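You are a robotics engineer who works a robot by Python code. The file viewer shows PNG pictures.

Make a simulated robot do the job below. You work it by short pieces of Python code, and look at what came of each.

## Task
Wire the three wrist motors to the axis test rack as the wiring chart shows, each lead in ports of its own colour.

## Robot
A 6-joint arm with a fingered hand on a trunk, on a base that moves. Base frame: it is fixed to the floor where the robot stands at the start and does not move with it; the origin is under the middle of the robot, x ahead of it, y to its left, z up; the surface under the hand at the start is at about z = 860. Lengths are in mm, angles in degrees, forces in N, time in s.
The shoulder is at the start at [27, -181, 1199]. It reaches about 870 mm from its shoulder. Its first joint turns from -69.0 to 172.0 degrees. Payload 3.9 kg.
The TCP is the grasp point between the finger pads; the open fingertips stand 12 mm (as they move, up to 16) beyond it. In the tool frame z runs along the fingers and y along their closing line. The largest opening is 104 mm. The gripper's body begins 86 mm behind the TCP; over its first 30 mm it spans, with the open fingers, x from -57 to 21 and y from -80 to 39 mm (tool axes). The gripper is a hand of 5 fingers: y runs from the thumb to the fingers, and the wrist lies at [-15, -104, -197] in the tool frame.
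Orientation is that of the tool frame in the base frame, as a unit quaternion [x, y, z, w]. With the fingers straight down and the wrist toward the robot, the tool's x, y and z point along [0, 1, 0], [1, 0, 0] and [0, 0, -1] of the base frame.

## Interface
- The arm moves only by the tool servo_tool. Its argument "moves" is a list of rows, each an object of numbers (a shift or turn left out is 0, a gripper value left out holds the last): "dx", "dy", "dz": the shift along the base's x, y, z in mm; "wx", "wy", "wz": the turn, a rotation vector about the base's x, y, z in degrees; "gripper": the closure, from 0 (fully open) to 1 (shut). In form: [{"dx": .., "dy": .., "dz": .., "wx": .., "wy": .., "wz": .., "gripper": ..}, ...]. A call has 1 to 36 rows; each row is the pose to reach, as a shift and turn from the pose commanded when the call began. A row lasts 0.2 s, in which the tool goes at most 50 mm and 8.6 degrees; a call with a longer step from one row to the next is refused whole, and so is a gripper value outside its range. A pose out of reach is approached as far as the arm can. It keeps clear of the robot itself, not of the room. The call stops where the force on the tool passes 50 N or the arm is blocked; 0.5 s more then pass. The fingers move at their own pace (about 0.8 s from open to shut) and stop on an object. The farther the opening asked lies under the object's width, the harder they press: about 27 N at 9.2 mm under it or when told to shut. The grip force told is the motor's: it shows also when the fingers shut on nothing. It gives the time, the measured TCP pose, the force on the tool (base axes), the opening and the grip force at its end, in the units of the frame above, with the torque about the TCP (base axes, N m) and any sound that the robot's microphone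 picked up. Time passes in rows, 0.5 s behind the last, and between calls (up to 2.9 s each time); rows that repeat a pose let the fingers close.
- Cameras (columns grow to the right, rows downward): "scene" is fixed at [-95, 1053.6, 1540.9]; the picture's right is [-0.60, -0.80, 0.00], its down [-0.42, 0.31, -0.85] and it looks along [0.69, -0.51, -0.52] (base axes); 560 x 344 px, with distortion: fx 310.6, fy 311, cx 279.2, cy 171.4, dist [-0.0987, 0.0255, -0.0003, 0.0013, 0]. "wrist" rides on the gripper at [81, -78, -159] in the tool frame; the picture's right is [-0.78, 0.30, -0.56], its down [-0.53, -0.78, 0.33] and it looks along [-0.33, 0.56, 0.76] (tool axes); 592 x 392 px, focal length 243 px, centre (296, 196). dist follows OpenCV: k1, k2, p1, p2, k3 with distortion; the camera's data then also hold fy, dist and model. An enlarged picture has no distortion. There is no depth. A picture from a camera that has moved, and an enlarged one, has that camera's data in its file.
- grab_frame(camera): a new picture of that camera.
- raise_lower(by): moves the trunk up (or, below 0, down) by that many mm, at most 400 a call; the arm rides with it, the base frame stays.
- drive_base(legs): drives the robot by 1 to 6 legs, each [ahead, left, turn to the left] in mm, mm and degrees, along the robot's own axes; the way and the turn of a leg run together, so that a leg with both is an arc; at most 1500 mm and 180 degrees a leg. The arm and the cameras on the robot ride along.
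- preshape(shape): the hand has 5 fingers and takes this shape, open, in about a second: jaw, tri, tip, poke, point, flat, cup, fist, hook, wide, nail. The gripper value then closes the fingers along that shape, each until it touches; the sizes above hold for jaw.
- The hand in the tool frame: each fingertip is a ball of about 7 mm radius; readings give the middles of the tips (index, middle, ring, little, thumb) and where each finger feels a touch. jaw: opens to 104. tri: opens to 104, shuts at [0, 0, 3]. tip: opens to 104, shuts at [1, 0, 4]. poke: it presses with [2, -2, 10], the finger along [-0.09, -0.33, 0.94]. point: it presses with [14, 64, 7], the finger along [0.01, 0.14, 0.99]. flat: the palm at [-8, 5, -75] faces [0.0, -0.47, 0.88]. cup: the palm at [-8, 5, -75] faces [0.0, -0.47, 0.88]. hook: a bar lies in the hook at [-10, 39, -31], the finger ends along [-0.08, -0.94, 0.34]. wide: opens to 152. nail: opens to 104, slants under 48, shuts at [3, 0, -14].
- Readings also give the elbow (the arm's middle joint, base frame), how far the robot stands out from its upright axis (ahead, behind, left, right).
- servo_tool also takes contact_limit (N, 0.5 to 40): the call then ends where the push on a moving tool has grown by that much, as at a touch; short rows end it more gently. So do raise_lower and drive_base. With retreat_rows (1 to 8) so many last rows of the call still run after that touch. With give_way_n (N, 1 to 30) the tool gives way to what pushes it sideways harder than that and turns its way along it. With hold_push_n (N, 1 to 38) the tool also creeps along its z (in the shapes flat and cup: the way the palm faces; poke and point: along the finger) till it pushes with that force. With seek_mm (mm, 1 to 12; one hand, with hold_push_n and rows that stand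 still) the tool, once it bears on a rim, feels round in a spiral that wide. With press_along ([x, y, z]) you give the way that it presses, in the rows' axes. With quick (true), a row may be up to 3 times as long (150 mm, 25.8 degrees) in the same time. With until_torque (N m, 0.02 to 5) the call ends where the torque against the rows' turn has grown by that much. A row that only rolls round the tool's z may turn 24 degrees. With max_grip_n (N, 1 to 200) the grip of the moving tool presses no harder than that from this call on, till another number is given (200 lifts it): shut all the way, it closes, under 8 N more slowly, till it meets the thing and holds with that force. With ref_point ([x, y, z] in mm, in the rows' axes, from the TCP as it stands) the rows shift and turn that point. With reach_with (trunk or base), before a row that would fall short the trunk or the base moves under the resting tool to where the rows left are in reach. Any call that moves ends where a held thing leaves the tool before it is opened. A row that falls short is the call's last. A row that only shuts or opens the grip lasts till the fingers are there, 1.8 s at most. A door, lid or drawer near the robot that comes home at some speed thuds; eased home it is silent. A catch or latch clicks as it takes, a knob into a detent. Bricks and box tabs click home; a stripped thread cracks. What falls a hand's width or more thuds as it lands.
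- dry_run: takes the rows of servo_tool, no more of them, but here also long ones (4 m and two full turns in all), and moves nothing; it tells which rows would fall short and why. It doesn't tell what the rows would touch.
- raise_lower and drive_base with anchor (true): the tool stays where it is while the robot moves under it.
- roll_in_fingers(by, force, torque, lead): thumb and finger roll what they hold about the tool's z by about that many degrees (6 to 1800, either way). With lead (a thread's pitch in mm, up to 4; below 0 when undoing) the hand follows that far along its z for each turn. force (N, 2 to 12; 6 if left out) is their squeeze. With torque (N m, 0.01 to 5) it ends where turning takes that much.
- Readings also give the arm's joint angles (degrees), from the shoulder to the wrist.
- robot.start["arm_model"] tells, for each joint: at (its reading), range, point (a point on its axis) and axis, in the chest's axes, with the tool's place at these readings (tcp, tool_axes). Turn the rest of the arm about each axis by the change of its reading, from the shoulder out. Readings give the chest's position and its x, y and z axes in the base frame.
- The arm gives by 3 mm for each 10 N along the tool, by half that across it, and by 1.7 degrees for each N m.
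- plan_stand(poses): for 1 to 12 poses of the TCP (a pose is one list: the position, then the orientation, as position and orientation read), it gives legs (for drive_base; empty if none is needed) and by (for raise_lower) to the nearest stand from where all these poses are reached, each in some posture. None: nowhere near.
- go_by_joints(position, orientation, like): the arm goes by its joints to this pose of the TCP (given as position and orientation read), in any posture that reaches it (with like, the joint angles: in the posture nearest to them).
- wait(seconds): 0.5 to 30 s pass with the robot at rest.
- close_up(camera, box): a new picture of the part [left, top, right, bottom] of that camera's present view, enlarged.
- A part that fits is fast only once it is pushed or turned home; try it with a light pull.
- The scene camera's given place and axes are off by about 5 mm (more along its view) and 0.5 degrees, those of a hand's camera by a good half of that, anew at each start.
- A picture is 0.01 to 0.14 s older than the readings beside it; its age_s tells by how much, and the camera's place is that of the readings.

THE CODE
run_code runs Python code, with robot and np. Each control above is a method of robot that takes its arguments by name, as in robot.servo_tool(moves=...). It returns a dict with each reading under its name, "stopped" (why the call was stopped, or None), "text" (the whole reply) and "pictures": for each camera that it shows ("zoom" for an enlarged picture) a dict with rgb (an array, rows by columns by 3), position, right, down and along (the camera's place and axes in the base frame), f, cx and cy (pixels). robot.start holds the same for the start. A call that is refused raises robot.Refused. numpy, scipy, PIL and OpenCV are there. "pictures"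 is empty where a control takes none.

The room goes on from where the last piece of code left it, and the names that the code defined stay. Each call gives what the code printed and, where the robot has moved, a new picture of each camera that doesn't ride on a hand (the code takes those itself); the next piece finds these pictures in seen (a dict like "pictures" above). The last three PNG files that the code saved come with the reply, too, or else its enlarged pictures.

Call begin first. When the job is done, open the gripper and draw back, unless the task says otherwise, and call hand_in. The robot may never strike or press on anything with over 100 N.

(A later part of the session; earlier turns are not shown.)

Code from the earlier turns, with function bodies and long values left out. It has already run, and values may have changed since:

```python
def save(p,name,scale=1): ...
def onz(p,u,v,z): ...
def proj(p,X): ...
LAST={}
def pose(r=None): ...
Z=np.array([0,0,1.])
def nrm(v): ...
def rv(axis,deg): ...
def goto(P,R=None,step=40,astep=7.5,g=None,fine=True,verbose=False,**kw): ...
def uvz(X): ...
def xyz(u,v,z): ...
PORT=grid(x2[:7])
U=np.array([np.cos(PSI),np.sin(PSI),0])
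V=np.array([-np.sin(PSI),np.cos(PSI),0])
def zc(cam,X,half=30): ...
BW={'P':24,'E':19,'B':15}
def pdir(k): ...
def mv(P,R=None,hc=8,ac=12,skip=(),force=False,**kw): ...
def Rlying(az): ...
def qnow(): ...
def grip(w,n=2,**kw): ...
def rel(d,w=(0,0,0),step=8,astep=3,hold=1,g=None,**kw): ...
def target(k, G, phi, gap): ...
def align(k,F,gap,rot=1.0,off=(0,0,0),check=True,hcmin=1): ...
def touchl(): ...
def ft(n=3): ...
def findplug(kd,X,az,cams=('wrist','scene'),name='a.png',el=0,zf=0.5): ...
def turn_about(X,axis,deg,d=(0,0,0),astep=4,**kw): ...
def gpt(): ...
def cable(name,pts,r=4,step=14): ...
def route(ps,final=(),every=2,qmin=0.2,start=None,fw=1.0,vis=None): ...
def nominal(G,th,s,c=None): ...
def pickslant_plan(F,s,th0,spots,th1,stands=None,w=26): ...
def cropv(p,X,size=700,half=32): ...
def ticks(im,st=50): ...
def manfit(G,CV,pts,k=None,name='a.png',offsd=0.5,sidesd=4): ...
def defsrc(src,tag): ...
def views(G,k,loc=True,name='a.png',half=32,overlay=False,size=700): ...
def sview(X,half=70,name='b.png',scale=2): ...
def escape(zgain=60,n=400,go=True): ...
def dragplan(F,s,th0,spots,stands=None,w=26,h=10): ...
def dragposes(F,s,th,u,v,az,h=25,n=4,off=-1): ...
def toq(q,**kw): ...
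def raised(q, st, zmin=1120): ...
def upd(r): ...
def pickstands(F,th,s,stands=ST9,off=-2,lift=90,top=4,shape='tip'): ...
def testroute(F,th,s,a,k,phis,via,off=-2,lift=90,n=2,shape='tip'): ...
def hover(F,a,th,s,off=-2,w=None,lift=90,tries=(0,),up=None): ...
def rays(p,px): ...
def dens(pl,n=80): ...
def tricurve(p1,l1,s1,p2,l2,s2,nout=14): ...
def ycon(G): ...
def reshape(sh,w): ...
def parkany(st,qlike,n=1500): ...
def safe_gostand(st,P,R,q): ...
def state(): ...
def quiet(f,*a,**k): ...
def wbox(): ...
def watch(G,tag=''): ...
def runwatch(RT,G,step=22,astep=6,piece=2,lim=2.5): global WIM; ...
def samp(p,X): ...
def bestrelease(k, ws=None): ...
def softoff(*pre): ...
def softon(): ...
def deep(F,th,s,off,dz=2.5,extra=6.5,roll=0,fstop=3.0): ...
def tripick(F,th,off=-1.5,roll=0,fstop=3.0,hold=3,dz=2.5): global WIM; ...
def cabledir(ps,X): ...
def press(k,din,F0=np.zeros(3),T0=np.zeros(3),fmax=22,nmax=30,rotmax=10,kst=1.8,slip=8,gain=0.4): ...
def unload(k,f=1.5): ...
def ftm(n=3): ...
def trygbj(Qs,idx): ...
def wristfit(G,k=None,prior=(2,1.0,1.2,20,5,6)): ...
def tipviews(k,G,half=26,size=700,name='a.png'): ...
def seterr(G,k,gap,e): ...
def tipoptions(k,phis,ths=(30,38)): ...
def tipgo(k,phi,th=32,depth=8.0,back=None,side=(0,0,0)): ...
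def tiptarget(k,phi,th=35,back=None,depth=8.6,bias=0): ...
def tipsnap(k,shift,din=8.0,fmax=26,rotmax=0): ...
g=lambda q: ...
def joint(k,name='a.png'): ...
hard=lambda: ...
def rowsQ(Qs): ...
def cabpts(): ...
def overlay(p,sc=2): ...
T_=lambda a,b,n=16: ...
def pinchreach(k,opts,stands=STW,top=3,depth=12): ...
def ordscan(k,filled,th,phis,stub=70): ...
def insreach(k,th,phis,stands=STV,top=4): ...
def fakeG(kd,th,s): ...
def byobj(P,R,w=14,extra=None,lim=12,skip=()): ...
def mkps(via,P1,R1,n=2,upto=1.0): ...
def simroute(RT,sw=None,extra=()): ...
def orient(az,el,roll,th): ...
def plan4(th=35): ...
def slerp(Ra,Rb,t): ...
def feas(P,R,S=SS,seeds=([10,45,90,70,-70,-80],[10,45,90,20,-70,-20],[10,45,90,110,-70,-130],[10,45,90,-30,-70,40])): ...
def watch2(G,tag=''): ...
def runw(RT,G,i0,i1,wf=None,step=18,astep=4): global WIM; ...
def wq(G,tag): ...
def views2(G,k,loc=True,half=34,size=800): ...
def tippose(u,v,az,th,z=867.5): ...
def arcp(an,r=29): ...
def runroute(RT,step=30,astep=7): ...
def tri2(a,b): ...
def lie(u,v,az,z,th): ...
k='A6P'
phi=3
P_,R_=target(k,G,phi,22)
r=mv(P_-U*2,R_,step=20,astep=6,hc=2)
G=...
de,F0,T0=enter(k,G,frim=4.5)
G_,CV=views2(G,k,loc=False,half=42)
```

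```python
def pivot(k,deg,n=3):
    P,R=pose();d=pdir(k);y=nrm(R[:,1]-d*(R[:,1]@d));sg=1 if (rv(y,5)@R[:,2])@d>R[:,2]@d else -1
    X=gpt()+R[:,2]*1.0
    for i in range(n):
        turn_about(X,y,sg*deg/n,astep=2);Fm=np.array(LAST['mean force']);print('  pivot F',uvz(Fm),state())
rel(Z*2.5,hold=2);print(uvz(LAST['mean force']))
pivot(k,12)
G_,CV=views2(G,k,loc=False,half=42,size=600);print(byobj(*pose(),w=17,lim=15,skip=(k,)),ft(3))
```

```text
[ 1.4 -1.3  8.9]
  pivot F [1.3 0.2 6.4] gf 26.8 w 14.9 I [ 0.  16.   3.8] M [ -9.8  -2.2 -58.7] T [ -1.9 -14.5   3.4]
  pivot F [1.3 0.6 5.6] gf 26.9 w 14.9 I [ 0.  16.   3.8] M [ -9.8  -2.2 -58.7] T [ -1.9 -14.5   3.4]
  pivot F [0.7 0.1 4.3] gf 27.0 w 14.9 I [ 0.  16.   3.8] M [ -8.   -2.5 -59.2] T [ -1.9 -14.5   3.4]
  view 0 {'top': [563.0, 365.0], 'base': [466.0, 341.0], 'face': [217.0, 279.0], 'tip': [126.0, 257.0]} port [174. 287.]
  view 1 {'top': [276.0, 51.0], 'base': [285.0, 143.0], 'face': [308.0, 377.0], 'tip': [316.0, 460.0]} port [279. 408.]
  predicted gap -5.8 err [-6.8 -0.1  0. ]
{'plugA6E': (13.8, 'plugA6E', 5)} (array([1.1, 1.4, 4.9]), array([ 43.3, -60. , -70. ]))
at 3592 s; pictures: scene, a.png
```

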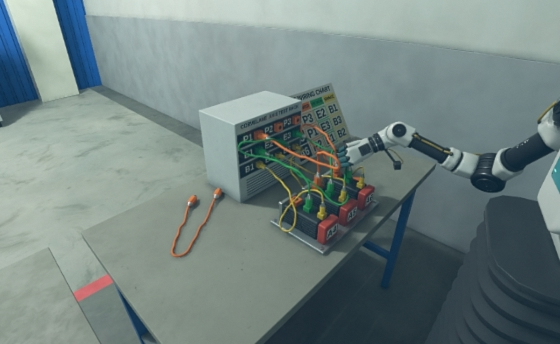

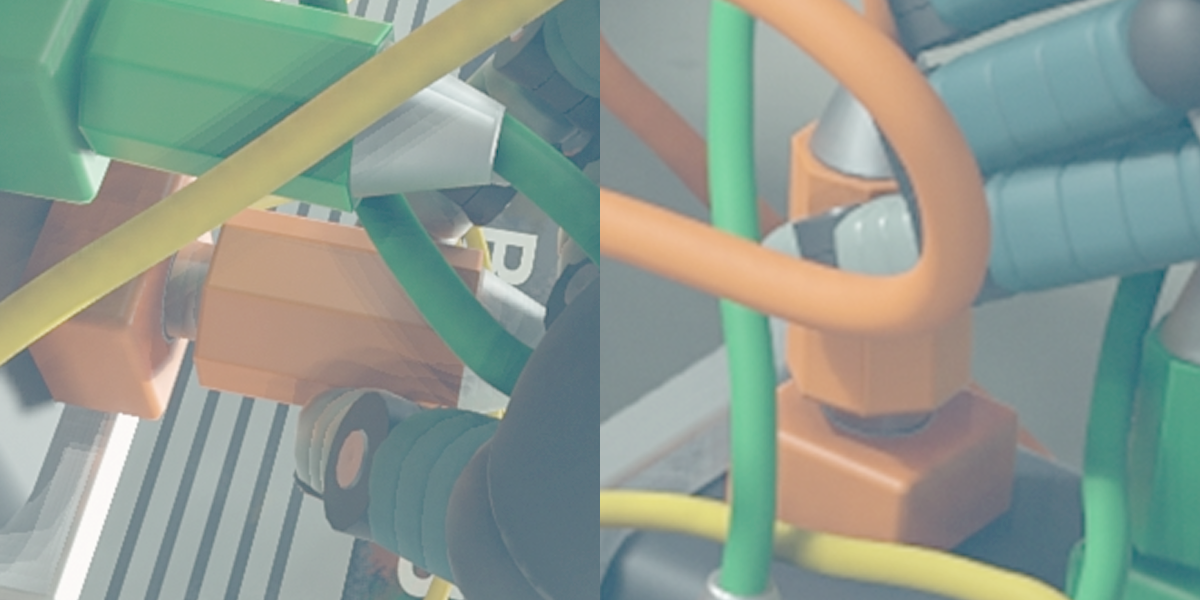

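```python
F0=np.zeros(3);T0=np.zeros(3)
snap=press3(k,F0,T0,fmax=24,nhi=4,nmax=30,gain=0.4,ymax=7);print(snap,touchl())
G_,CV=views2(G,k,loc=False,half=42)
```

```text
1.2 (-3.0) Fax  5.9 Fy  1.1 Fa  1.3 | Fe y  0.3 a -0.2 | y  0.2 gf 27 w 14.9 x [-0.1 -1.9] 
   2.4 (-3.0) Fax  7.5 Fy  0.9 Fa  1.3 | Fe y  0.9 a -1.3 | y  0.2 gf 27 w 14.9 x [-0.1 -3.2] 
   3.6 (-2.9) Fax  9.1 Fy -0.1 Fa  2.0 | Fe y -1.0 a  1.2 | y  0.6 gf 27 w 14.9 x [-0.1 -3.2] 
   4.8 (-2.6) Fax 10.4 Fy  0.6 Fa  1.5 | Fe y -0.7 a  0.4 | y  0.2 gf 27 w 14.9 x [-0.1 -3.2] 
   6.0 (-2.5) Fax 11.8 Fy  0.1 Fa  1.5 | Fe y -1.1 a  1.4 | y -0.0 gf 27 w 14.9 x [-0.1 -2.8] 
   7.2 (-1.5) Fax 12.2 Fy  0.4 Fa  1.3 | Fe y -1.1 a  1.3 | y -0.4 gf 27 w 14.9 x [-0.1 -2.8] 
   8.4 (-2.2) Fax 14.8 Fy  0.4 Fa  0.7 | Fe y -1.7 a  0.9 | y -0.8 gf 27 w 15.0 x [-0.1 -2.8] 
   9.6 (-0.9) Fax 14.7 Fy  1.9 Fa  1.5 | Fe y -0.5 a  2.2 | y -1.4 gf 27 w 14.9 x [-0.1 -4.1] 
  10.8 (-0.6) Fax 16.0 Fy  1.2 Fa  0.6 | Fe y -2.3 a  2.5 | y -1.4 gf 27 w 14.9 x [-0.1 -4.1] 
  11.3 (-0.7) Fax 16.7 Fy  2.1 Fa  1.8 | Fe y -0.3 a  2.9 | y -2.2 gf 27 w 15.0 x [-0.1 -4.3] 
  12.5 ( 0.0) Fax 17.5 Fy  2.0 Fa  1.5 | Fe y -0.9 a  3.8 | y -2.2 gf 27 w 14.9 x [-0.1 -5.1] 
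  13.7 ( 0.3) Fax 18.7 Fy  2.0 Fa  1.6 | Fe y -1.5 a  4.1 | y -2.4 gf 27 w 15.0 x [-0.4 -6.1] 
  14.9 ( 1.2) Fax 19.2 Fy  2.0 Fa  1.2 | Fe y -0.8 a  3.9 | y -2.9 gf 27 w 15.1 x [-0.4 -5.5] 
  16.1 ( 1.6) Fax 20.4 Fy  2.2 Fa  1.3 | Fe y -2.0 a  4.5 | y -3.1 gf 27 w 15.1 x [-0.4 -7.5] 
  17.3 ( 1.9) Fax 21.6 Fy  1.9 Fa  1.4 | Fe y -2.3 a  4.1 | y -3.7 gf 27 w 15.2 x [-0.4 -7.2] 
  17.7 ( 2.6) Fax 21.2 Fy  3.1 Fa  1.0 | Fe y -0.3 a  3.5 | y -4.5 gf 27 w 15.3 x [-0.4 -7.2] 
  18.9 ( 3.7) Fax 21.2 Fy  2.9 Fa  0.8 | Fe y -0.9 a  3.3 | y -4.5 gf 27 w 15.3 x [-0.4 -7.2] 
  20.1 ( 4.0) Fax 22.5 Fy  3.1 Fa  0.4 | Fe y -1.1 a  3.3 | y -4.7 gf 26 w 15.8 x [-0.5 -8.3] 
  20.5 ( 4.2) Fax 22.9 Fy  3.6 Fa -0.1 | Fe y  0.6 a  2.9 | y -5.0 gf 27 w 15.7 x [-0.5 -8.3] 
  20.9 ( 4.6) Fax 22.8 Fy  3.4 Fa  0.0 | Fe y -0.2 a  2.1 | y -4.6 gf 27 w 15.7 x [-0.5 -8.3] 
False ['touch: [[-0.5, 16.1, 4.7], -, -, -, [-7.7, -8.0, 1.4]]']
  view 0 {'top': [750.0, 487.0], 'base': [621.0, 455.0], 'face': [289.0, 372.0], 'tip': [168.0, 343.0]} port [333. 372.]
  view 1 {'top': [372.0, 67.0], 'base': [382.0, 191.0], 'face': [409.0, 503.0], 'tip': [418.0, 614.0]} port [360. 472.]
  predicted gap -16.2 err [-6.8 -3.5  0. ]
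at 3628 s; pictures: scene, a.png
```

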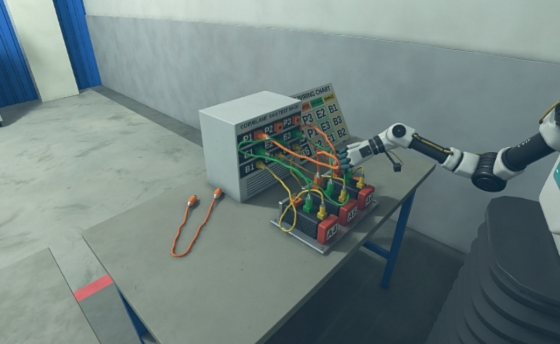

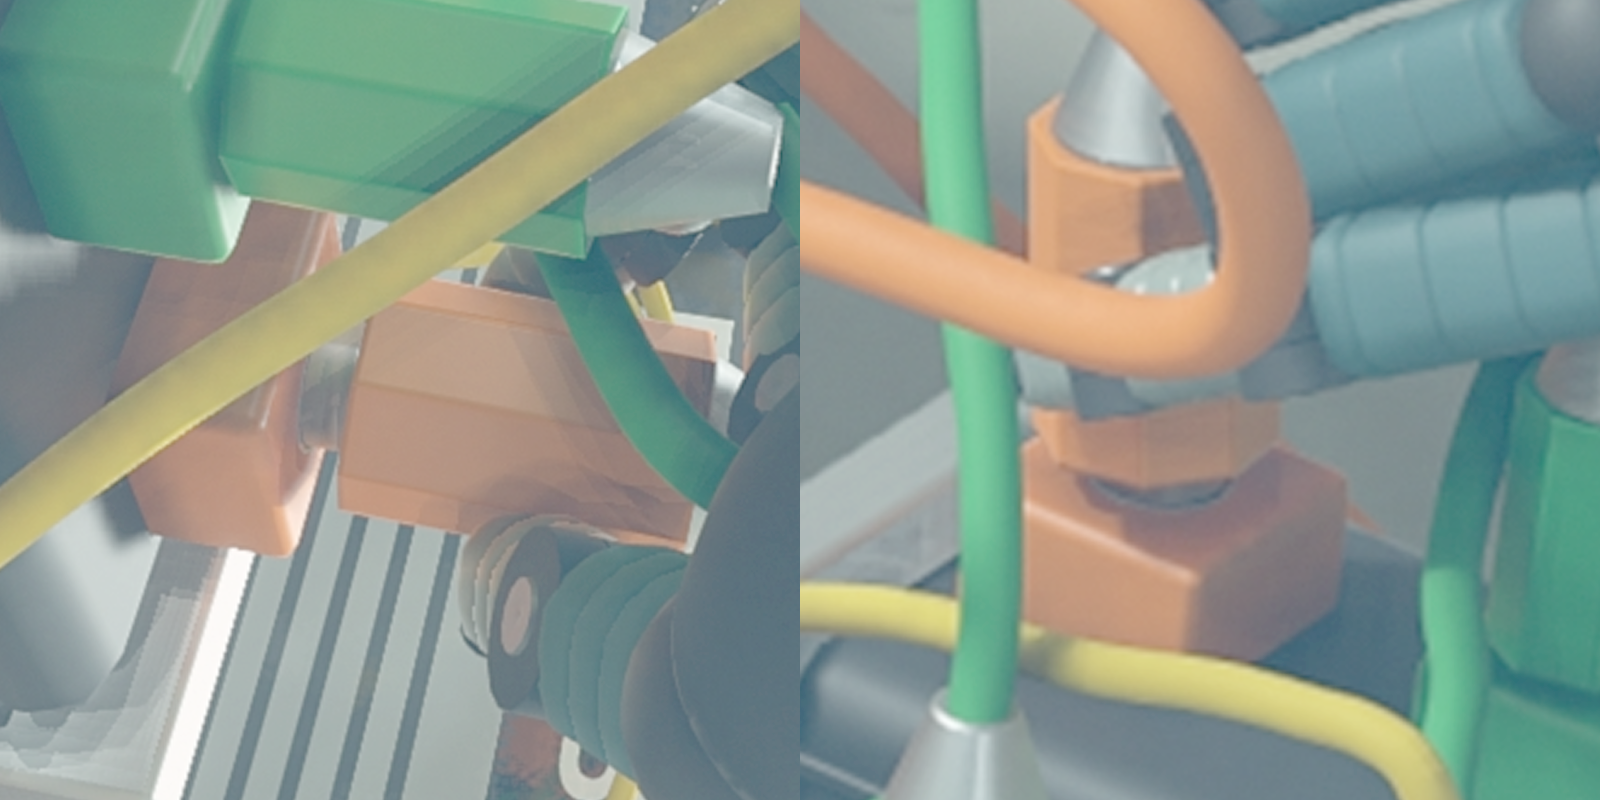

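```python
for i,q in enumerate(CV): print([proj(q,PORT[k]+Z*t).round().tolist() for t in (0,4,40)],[(proj(q,PORT[k]+Z*40+e)-proj(q,PORT[k]+Z*40)).round(1).tolist() for e in (U,V)])
G2=manfit(dict(G_,c=PORT[k]+Z*22,R=Rlying(0)@rv([0,1,0],90)),CV,[(0,'face',355,399,0.4),(0,'base',703,437,0.6),(1,'face',358,440,0.4),(1,'base',347,122,0.6)],k,sidesd=30,offsd=1.5,name='c.png')
rel(Z*8,step=4,hold=2);print(uvz(LAST['mean force']),state(),touchl())
```

```text
[[333.0, 372.0], [369.0, 378.0], [704.0, 432.0]] [[-0.6, 4.6], [1.2, -8.4]]
[[360.0, 472.0], [364.0, 440.0], [397.0, 140.0]] [[-8.1, -3.2], [-5.4, 3.4]]
in hand c [-0.6  3.8  2.7] theta 32.2 side -10.1 | sd [0.9 1.  0.8 1.1 1. ] cost 7
  tip-port uvz [ 0.3 -2.3 -9.4] axis [ -9.  -8. -99.] tilt 7.2
   res [ 1.1 -0.7 -1.6  1.   0.1 -1.6  0.2  2.4] off [0.8 0.8 0.2]
[ 0.3  4.3 14.1] gf 26.7 w 15.7 I [-0.5 19.7  3.6] M [ -9.6  -1.9 -58.5] T [ -7.1 -12.1   1.1] ['touch: [[-0.6, 15.4, 4.4], -, -, -, [-7.7, -7.8, 1.4]]']
at 3628 s; pictures: scene, c.png
```

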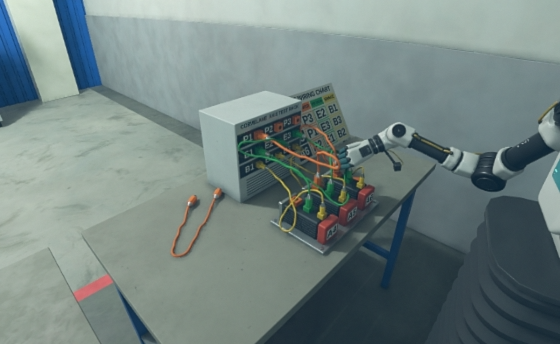

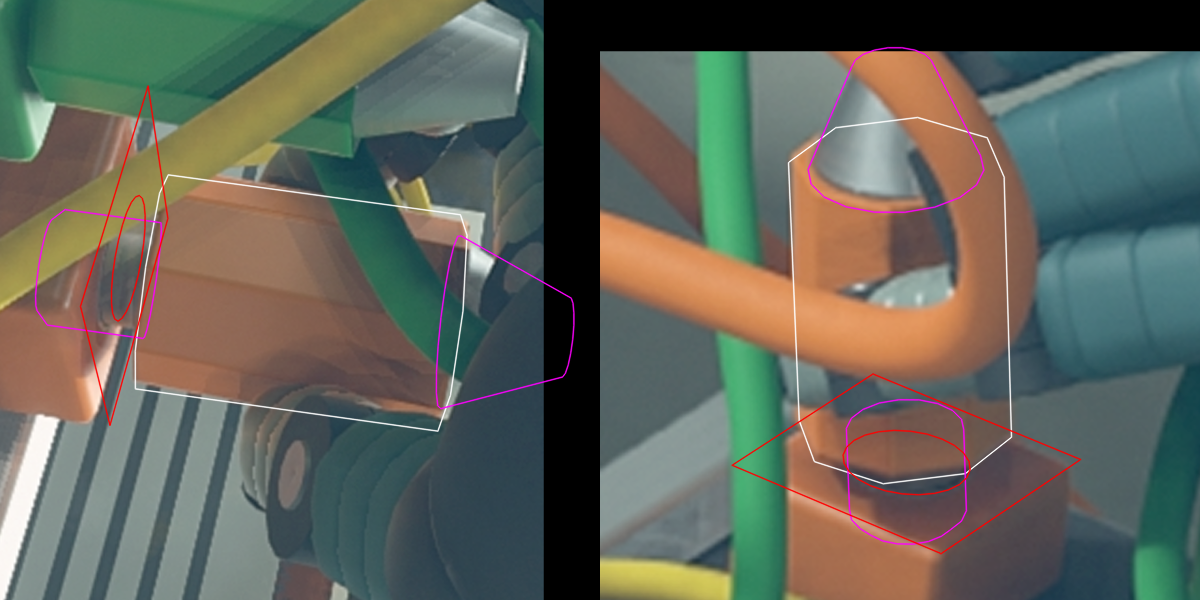

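```python
unl(k,1.8);grip(BW['P']+3,2,max_grip_n=200);grip(BW['P']+8,2);print(uvz(LAST['mean force']),touchl(),state())
G_,CV=views2(G,k,loc=False,half=42)
```

```text
unloaded [-0.8  0.3  1.8] gf 27.2 w 15.6 I [ 1.4 17.4  3.6] M [ -9.6  -1.9 -58.5] T [ -6.1 -13.2   0.6]
[-2.   0.8  2.9] [] gf 0.1 w 32.4 I [ 0.9 22.9  4. ] M [ -8.9  -3.8 -45.6] T [ -0.4 -23.8   2.9]
  view 0 {'top': [750.0, 487.0], 'base': [621.0, 455.0], 'face': [289.0, 372.0], 'tip': [168.0, 343.0]} port [308. 372.]
  view 1 {'top': [363.0, 68.0], 'base': [377.0, 191.0], 'face': [411.0, 503.0], 'tip': [424.0, 614.0]} port [337. 495.]
  predicted gap -12.7 err [-9.4 -4.4  0. ]
at 3633 s; pictures: scene, a.png
```

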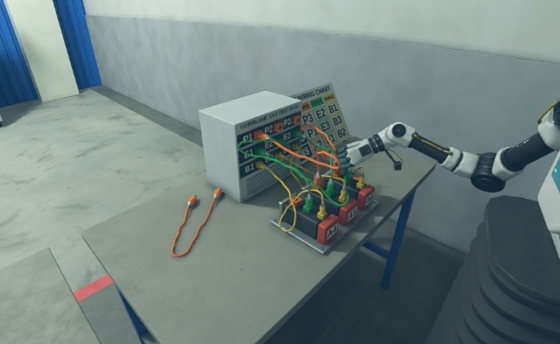

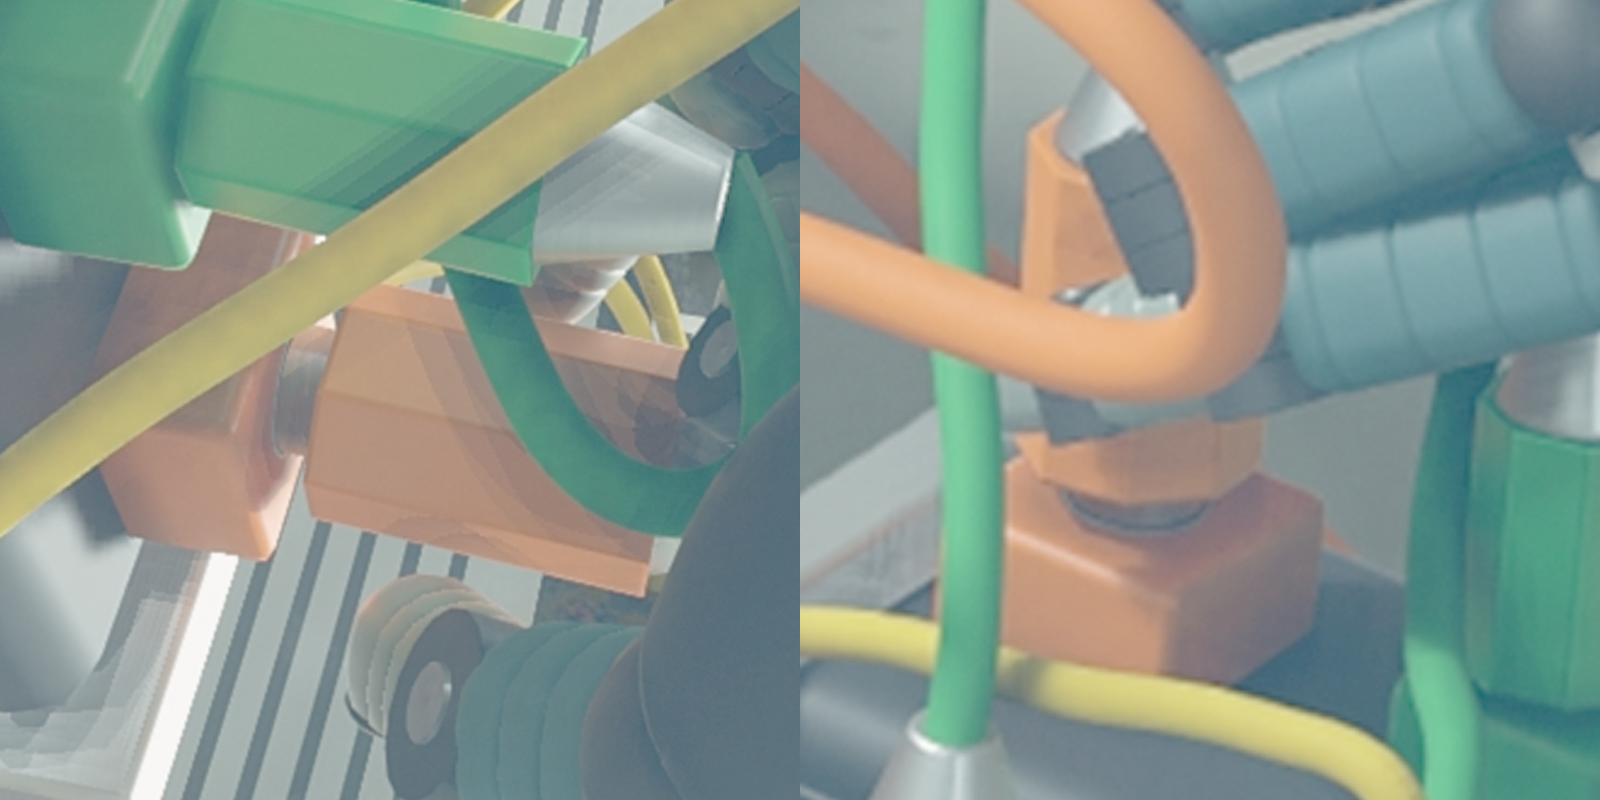

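```python
softon();cable('A6P',[(608,187,1008),(610,187,1045),(630,180,1085),(680,165,1095),(760,140,1060)],r=5)
o=pinchscan('A6P',depth=9,top=14,ths=(28,35,45,55,62))
for th,back in ((30,12),(34,12),(38,12)):
    Gt,P,R=pinchpose(k,3,th,1,9,back);print(th,byobj(P,R,w=17,lim=15,skip=(k,)))
```

```text
A6P (-1, 55, -120, (13.3, 'plugA6E', 1), (-7.2, 'CA5E_5', 3))
A6P (-1, 62, 30, (16.0, 'plugA6E', 9), (-10.2, 'CE1_28', 26))
A6P (-1, 62, -135, (19.0, 'plugA6E', 0), (-11.3, 'CA6P_4', 15))
A6P (1, 28, 120, (15.5, 'plugA6E', 0), (-11.5, 'CA5E_13', 6))
A6P (-1, 45, 135, (19.7, 'plugA6E', 8), (-11.6, 'CA5E_23', 19))
A6P (-1, 35, 120, (15.2, 'plugA6E', 8), (-12.2, 'CA5E_21', 20))
A6P (1, 35, 15, (8.0, 'plugA6E', 0), (-5.8, 'CE1_27', 8))
A6P (1, 35, 0, (13.6, 'plugA6E', 0), (-11.6, 'CE1_28', 9))
A6P (-1, 45, 120, (14.7, 'plugA6E', 9), (-12.7, 'CA5E_22', 18))
A6P (1, 35, 120, (15.6, 'plugA6E', 0), (-13.2, 'CA5E_22', 9))
A6P (-1, 28, 135, (19.8, 'plugA6E', 8), (-13.3, 'CA5E_12', 9))
A6P (-1, 35, 135, (19.8, 'plugA6E', 8), (-13.3, 'CA5E_21', 21))
A6P (-1, 55, 120, (13.7, 'plugA6E', 9), (-12.1, 'CA5E_20', 33))
A6P (-1, 28, 120, (15.3, 'plugA6E', 8), (-14.3, 'CA5E_23', 5))
30 {'CA6B': (4.1, 'CA6B_8', 13), 'CE1': (-7.9, 'CE1_29', 21), 'CA5E': (3.5, 'CA5E_6', 31), 'CA6P': (6.2, 'CA6P_1', 32), 'plugA6E': (13.4, 'plugA6E', 5)}
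34 {'CA6B': (7.4, 'CA6B_8', 13), 'CE1': (-7.7, 'CE1_29', 21), 'CA5E': (0.7, 'CA5E_6', 31), 'CA6P': (2.2, 'CA6P_1', 32)}
38 {'CA6B': (11.0, 'CA6B_8', 13), 'CE1': (-8.5, 'CE1_29', 13), 'CA5E': (-0.6, 'CA5E_6', 31), 'CA6P': (-1.7, 'CA6P_1', 32)}
at 3633 s; pictures: none, as the robot has not moved
```

```python
softoff('A5E','E1','A6B','A6P')
Gt,P,R=pinchpose(k,6,34,1,9,12);P=P+xyz(0,-2.0,-0.5);print(uvz(P-pose()[0]))
r=goto(P,R,step=3,astep=2,contact_limit=4);upd(robot.wait(seconds=0.5));print(r['stopped'],uvz(LAST['mean force']),touchl())
F0,T0=pinch();print(uvz(F0),T0,ft(3))
G=dict(Gt);G_,CV=views2(G,k,loc=False,half=42)
for i,q in enumerate(CV): print([proj(q,PORT[k]+Z*t).round().tolist() for t in (0,4,40)])
```

```text
[-2.   1.4  9.6]
None [-0.1 -0.1  2.3] []
gf 27.5 w 15.6 I [ 1.5 15.2  3.9] M [ -9.3  -2.  -59.5] T [  0.4 -16.9   2.8] [-0.3  0.8 -1.1] ['touch: [[0.5, 12.7, 4.2], -, -, -, [-0.9, -12.7, 3.1]]']
[-0.  -0.3  2.3] [-33.3  63.3  16.7] (array([-0.8,  0.2,  1.3]), array([-23.3,  -3.3, -10. ]))
  view 0 {'top': [752.0, 504.0], 'base': [620.0, 465.0], 'face': [293.0, 368.0], 'tip': [179.0, 335.0]} port [278. 359.]
  view 1 {'top': [436.0, 81.0], 'base': [422.0, 200.0], 'face': [389.0, 498.0], 'tip': [377.0, 604.0]} port [368. 518.]
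  predicted gap -10.6 err [-1.4 -1.4  0. ]
[[278.0, 359.0], [313.0, 369.0], [637.0, 465.0]]
[[368.0, 518.0], [372.0, 486.0], [405.0, 187.0]]
at 3641 s; pictures: scene, a.png
```

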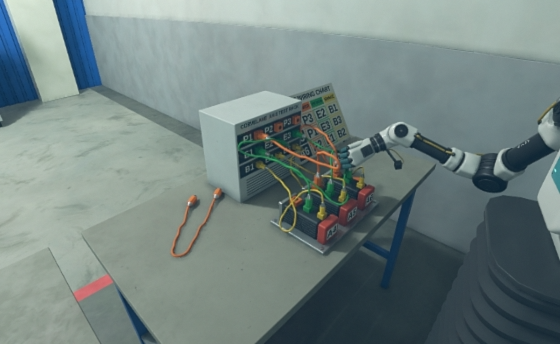

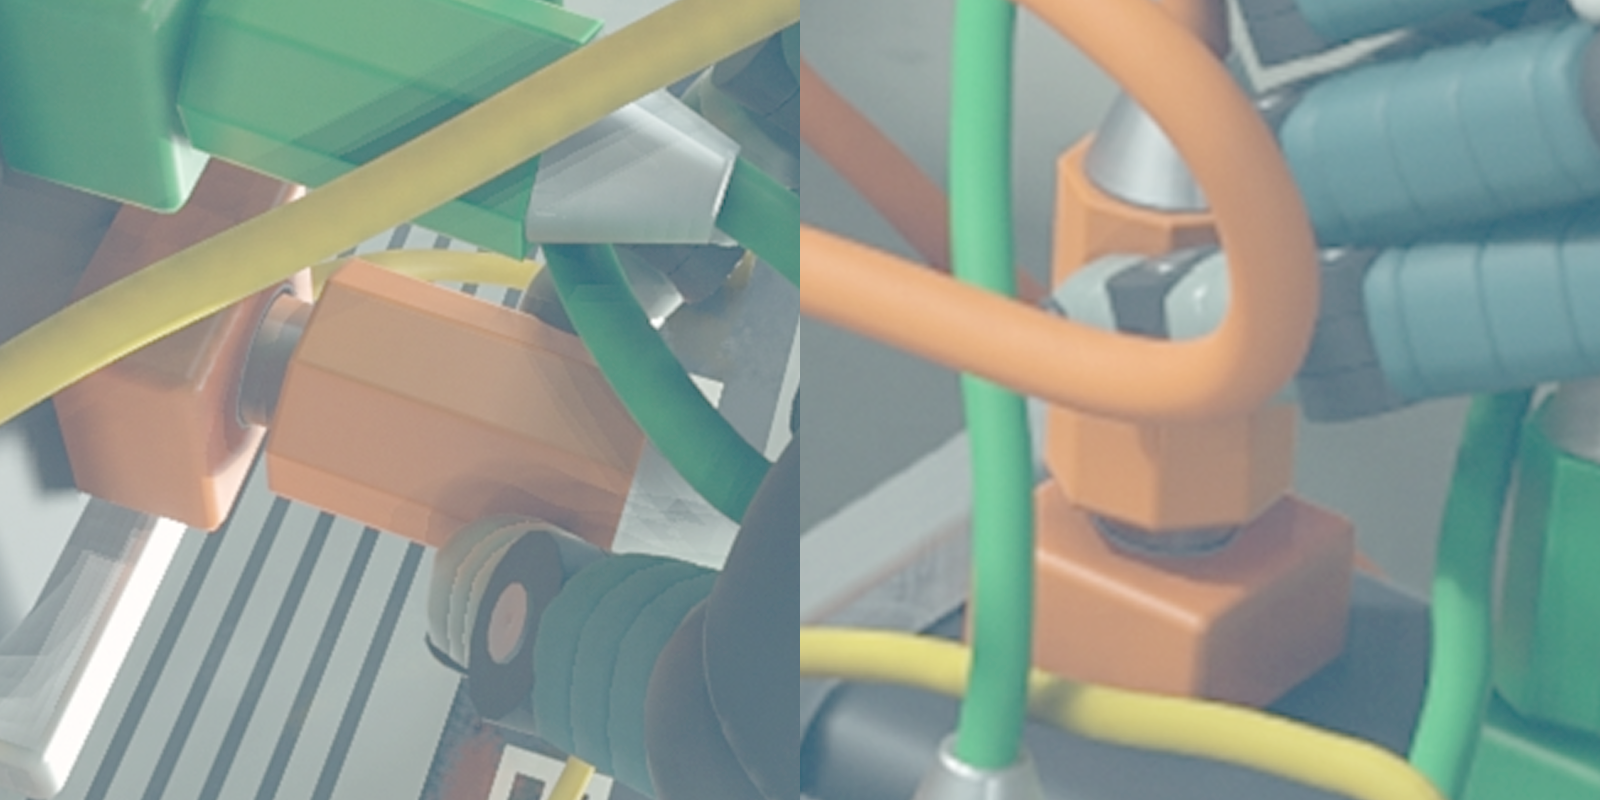

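```python
F0=np.array(xyz(-0.3,0,1.0));T0=np.array([-15.,0,-5])
rel(xyz(-1.5,0,0),hold=2);print(uvz(LAST['mean force']))
snap=press3(k,F0,T0,fmax=18,nhi=1,nmax=16,gain=0.5,ymax=8,step=1.4,n=2);print(snap,touchl())
G_,CV=views2(G,k,loc=False,half=42)
for i,q in enumerate(CV): print([proj(q,PORT[k]+Z*t).round().tolist() for t in (0,4,40)])
```

```text
[0.7 1.4 1.5]
   1.4 (-0.8) Fax  3.1 Fy -0.0 Fa  1.6 | Fe y -0.7 a  3.3 | y  0.6 gf 27 w 15.8 x [ 0.3 -0.8] 
   2.8 (-0.7) Fax  4.9 Fy -0.3 Fa  1.3 | Fe y -1.0 a  2.8 | y  0.3 gf 27 w 15.7 x [ 0.3 -0.8] 
   4.2 (-0.5) Fax  6.6 Fy  0.4 Fa  1.1 | Fe y -0.4 a  3.7 | y -0.2 gf 27 w 15.7 x [ 0.3 -0.8] 
   5.6 (-0.2) Fax  8.1 Fy  0.1 Fa  1.1 | Fe y -1.1 a  4.0 | y -0.2 gf 27 w 15.7 x [ 0.3 -2.1] 
   7.0 ( 0.1) Fax  9.7 Fy  1.7 Fa  0.9 | Fe y -0.1 a  3.0 | y -0.7 gf 27 w 15.0 x [ 0.3 -2.1] 
   8.4 ( 0.3) Fax 11.4 Fy  1.9 Fa  0.8 | Fe y  0.2 a  3.4 | y -0.7 gf 27 w 15.0 x [ 0.3 -2.1] 
   9.8 ( 0.7) Fax 12.8 Fy  2.1 Fa  0.6 | Fe y -0.7 a  3.5 | y -0.5 gf 27 w 14.9 x [ 0.3 -2.1] 
  11.2 ( 1.4) Fax 13.7 Fy  1.4 Fa  0.9 | Fe y -1.1 a  5.1 | y -0.7 gf 28 w 14.9 x [ 0.3 -2.5] 
  12.6 ( 3.8) Fax 12.3 Fy  1.9 Fa  0.7 | Fe y -0.1 a  6.3 | y -1.1 gf 27 w 15.0 x [ 0.3 -2.7] ['heard: snap']
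True ['touch: [[0.0, 13.6, 3.4], -, -, -, [-2.5, -10.8, 1.9]]']
  view 0 {'top': [752.0, 504.0], 'base': [620.0, 465.0], 'face': [293.0, 368.0], 'tip': [179.0, 334.0]} port [322. 373.]
  view 1 {'top': [438.0, 82.0], 'base': [424.0, 201.0], 'face': [388.0, 498.0], 'tip': [376.0, 603.0]} port [372. 475.]
  predicted gap -15.7 err [-1.4 -1.2  0. ]
[[322.0, 373.0], [358.0, 383.0], [684.0, 480.0]]
[[372.0, 475.0], [376.0, 443.0], [409.0, 144.0]]
at 3655 s; pictures: scene, a.png
```

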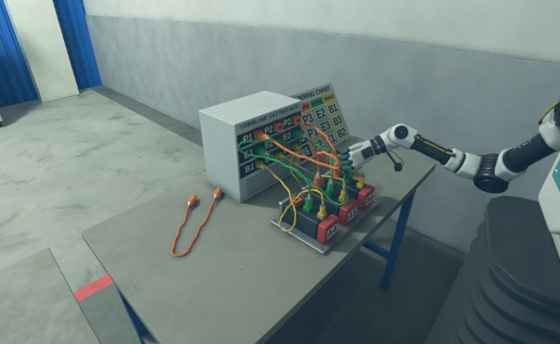

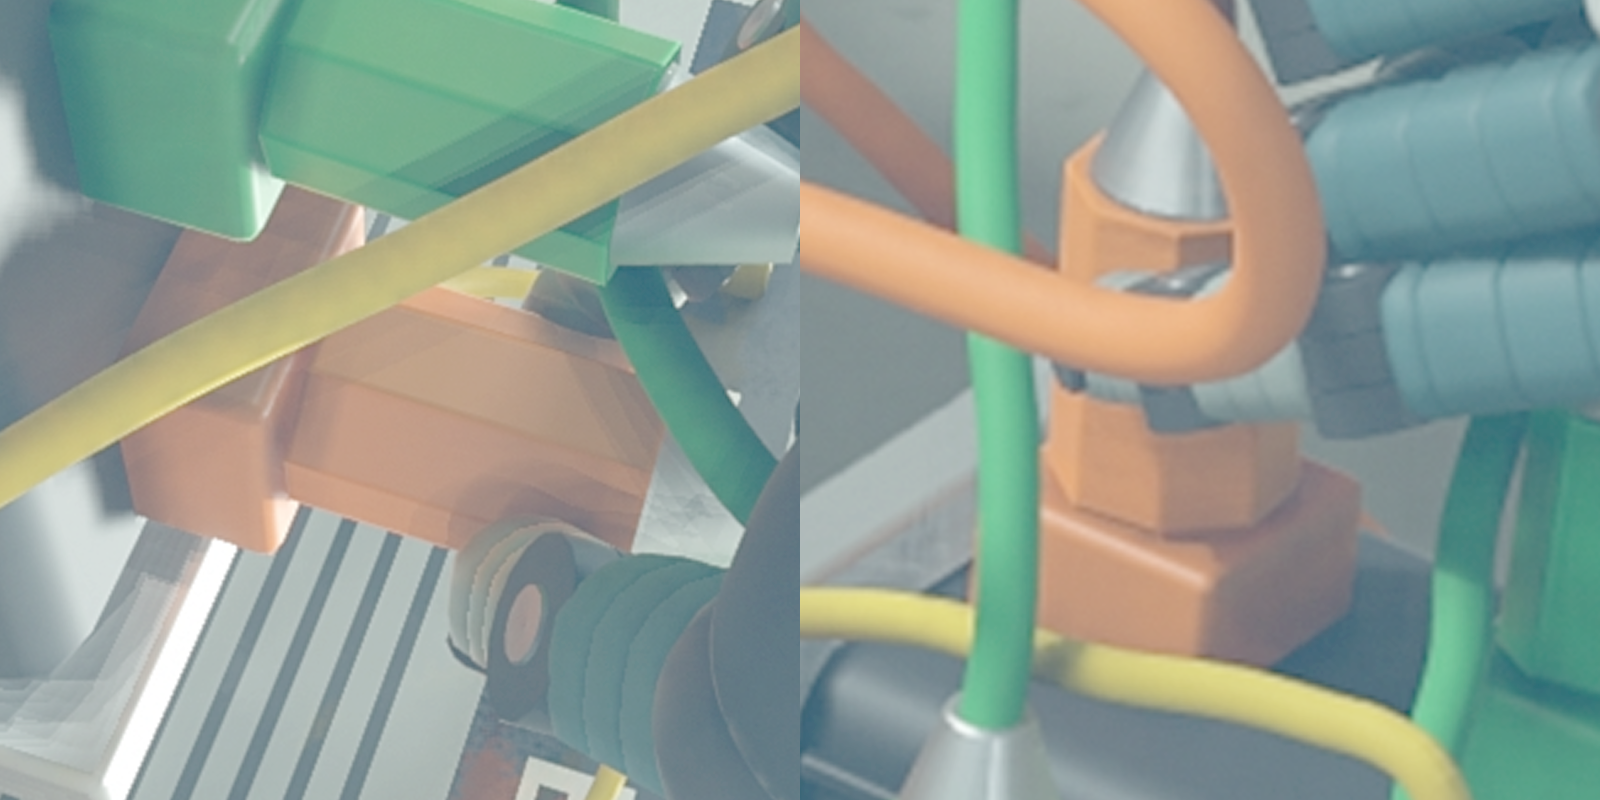

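```python
press3(k,F0,T0,fmax=16,nhi=2,nmax=6,gain=0.4,ymax=3,n=2)
ok=letgo(k,F0,T0);print(ok,state())
G_,CV=views2(G,k,loc=False,half=42,size=600)
if ok:
    r=rel(Z*10-U*8,step=4,hold=2,contact_limit=3);print(r['stopped'],uvz(LAST['force']),touchl())
    r=rel(Z*28-U*30,step=6,hold=2,contact_limit=3);print(r['stopped'],uvz(LAST['force']),touchl())
    r=rel(Z*50-U*70,step=10,hold=2,contact_limit=3);print(r['stopped'],uvz(LAST['force']),touchl(),uvz(pose()[0]),qnow())
p=robot.close_up(camera='scene',box=[270,100,420,205])['pictures']['zoom'];save(p,'b.png',2)
```

```text
1.2 (-7.9) Fax 12.8 Fy  2.4 Fa  0.2 | Fe y -0.3 a  6.1 | y -0.3 gf 26 w 15.0 x [ 0.3 -2.7] 
   2.4 (-7.7) Fax 14.1 Fy  1.7 Fa -0.3 | Fe y -1.2 a  5.4 | y -0.3 gf 26 w 15.0 x [ 0.3 -2.1] 
   2.8 (-7.5) Fax 14.5 Fy  2.6 Fa -0.8 | Fe y  0.7 a  4.7 | y -0.7 gf 26 w 15.0 x [ 0.3 -2.1] 
  unloaded [-1.1 -0.2 -0.2] gf 27.2 w 15.0 I [ 0.8 15.3  3.7] M [ -8.3  -2.5 -59.5] T [ -1.2 -15.6   2.1]
  pull: cmd 5.0 moved [2.6 1.9 0.1] F [-1.5 -0.6 -4.4]
  pull held True
  re-pressed [-0.1  0.4  9.1]
  unloaded [-1.8 -0.9 -0.2] gf 27.2 w 14.7 I [ 1.  16.1  3.7] M [ -8.7  -2.2 -58.9] T [  0.5 -15.8   3.5]
  open [-1.2  0.5  2.7] []
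True gf 0.0 w 31.9 I [-0.5 23.4  4. ] M [ -9.   -3.8 -46.8] T [ -0.3 -24.4   2.1]
  view 0 {'top': [564.0, 378.0], 'base': [465.0, 349.0], 'face': [220.0, 276.0], 'tip': [135.0, 251.0]} port [220. 272.]
  view 1 {'top': [326.0, 61.0], 'base': [316.0, 150.0], 'face': [292.0, 374.0], 'tip': [283.0, 453.0]} port [283. 377.]
  predicted gap -12.6 err [-0.8 -1.1  0. ]
None [-0.1  0.  -0.2] []
None [ 0.9 -0.2 -1.6] []
None [ 0.3 -0.4 -0.1] [] [ 495.9  184.2 1076.3] [-11.   57.6 128.1  58.5 -36.5 -69.4]
at 3693 s; pictures: scene, a.png, b.png
```

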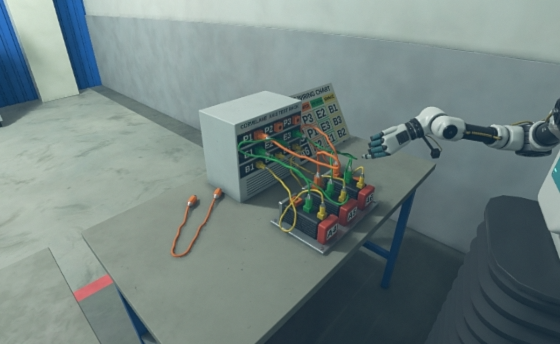

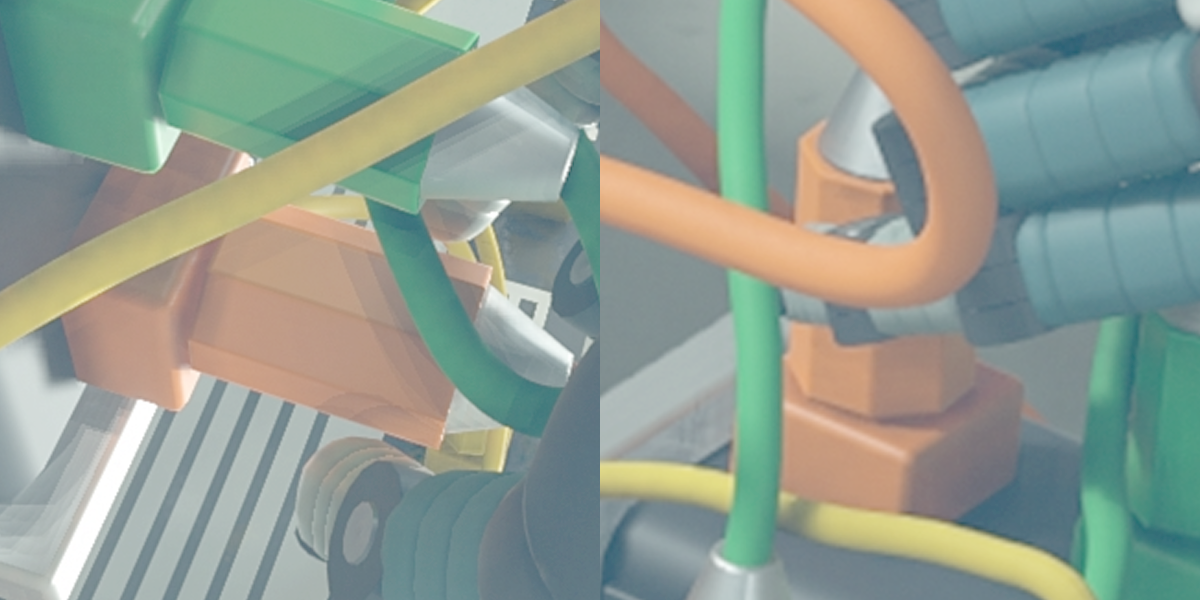

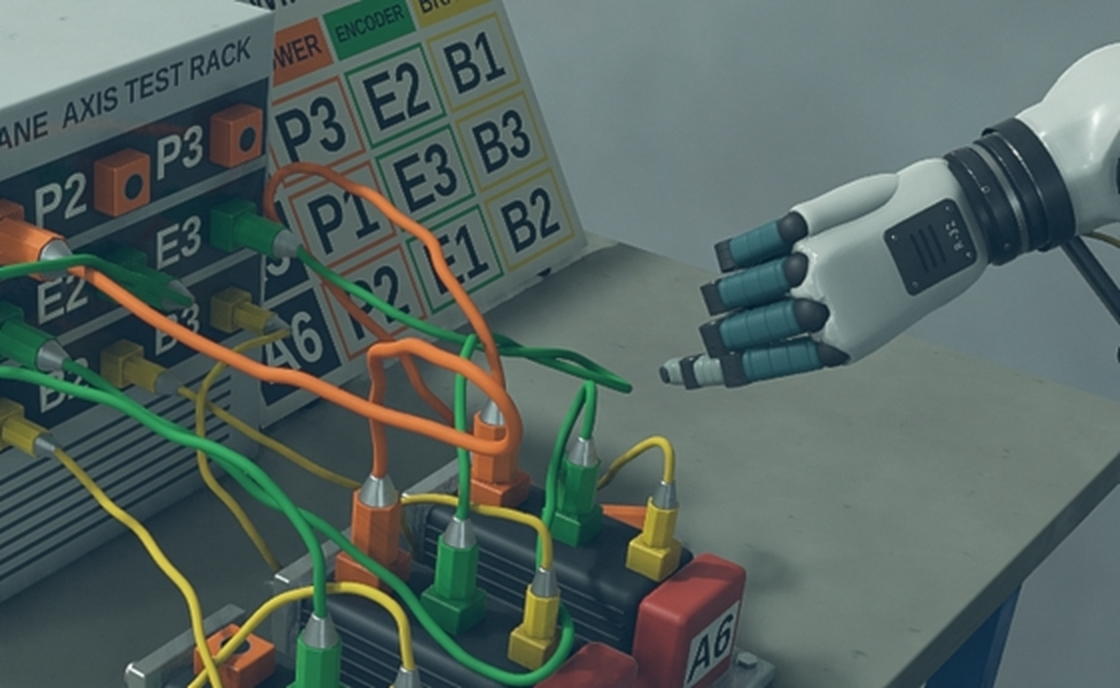

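```python
softon();P0,R0_=pose();R1=orient(150,-35,0,35)
ps=[(xyz(490,100,1100),slerp(R0_,R1,0.4)),(xyz(500,0,1100),slerp(R0_,R1,0.7))]
RT=route(ps,every=1);simroute(RT);runroute(RT)
pw=robot.grab_frame(camera='wrist')['pictures']['wrist'];save(pw,'a.png',2);print(uvz(pw['position']))
```

```text
route 1.65 path 0.70 final 1.32 [(0, [20.0, 425.0, 0.0, 1340.0])] [ 22.  60.  96.  92. -82. -65.]
sw0 arm (170.1, 'CA6B_10', 19) sv 0.18 mg 15 self 143 [ -2.  49. 128.  75. -51. -90.]
 p0 arm (170.3, 'CA6B_10', 19) sv 0.14 mg 16 self 149 [  4.  67. 119.  90. -55. -68.]
 p1 arm (224.9, 'CE1_29', 19) sv 0.14 mg 25 self 203 [ 22.  60.  96.  92. -82. -65.]
follow: hand 55 arm 171 self 155 sv 0.14 mg 18
follow: hand 81 arm 226 self 203 sv 0.13 mg 25
[ 354.4  -39.9 1222.8]
at 3702 s; pictures: scene, a.png
```

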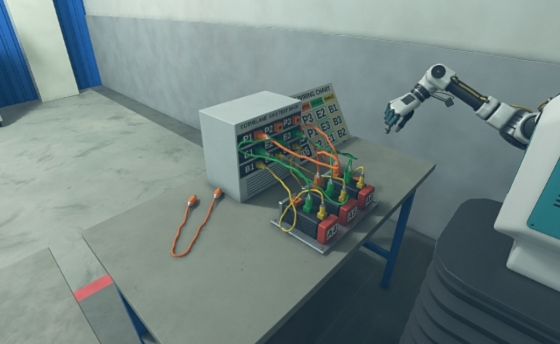

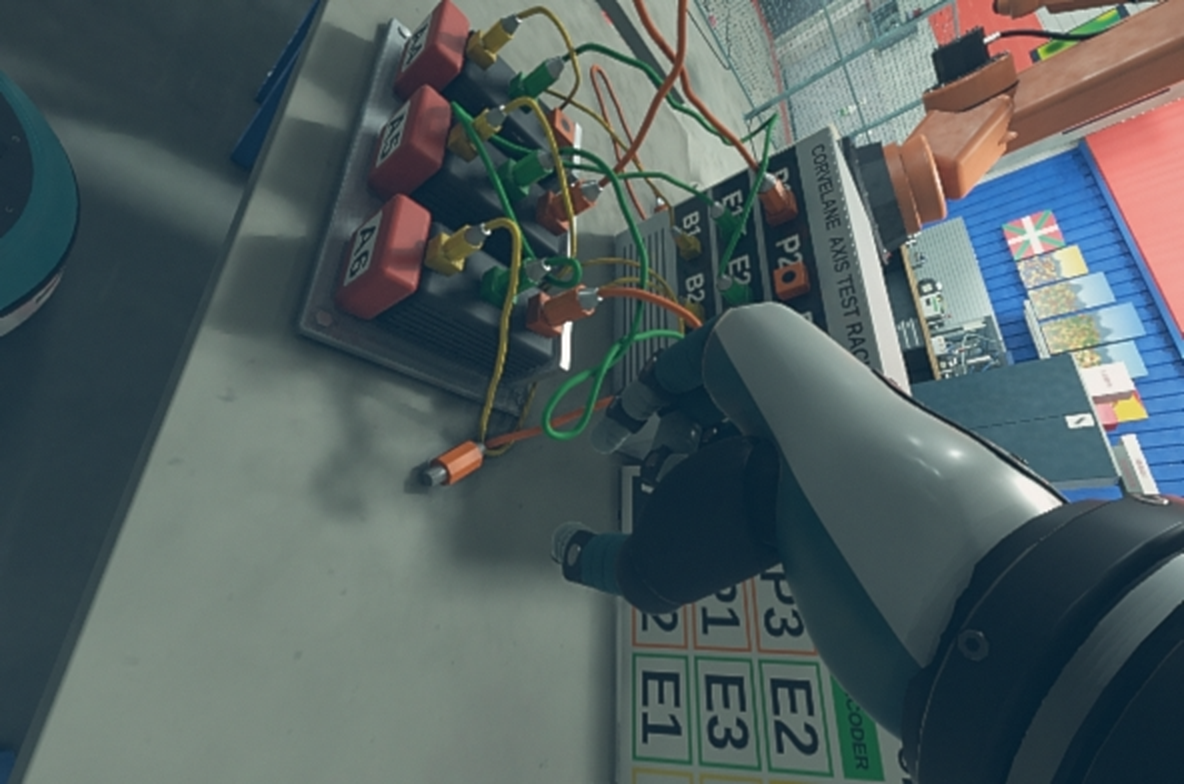

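```python
X=onz(pw,460/2,463/2,874);print(uvz(X));pz=zc('wrist',X+xyz(40,10,20),48);save(pz,'b.png',2)
F=findplug('P',X,195,cams=('wrist',),el=-10,zf=3)
```

```text
[597.6  58.4 874. ]
plug [589.7  59.7 870.1] (-143.0, 1.8) off [0. 0. 0.] cost 28
at 3702 s; pictures: b.png, a.png
```

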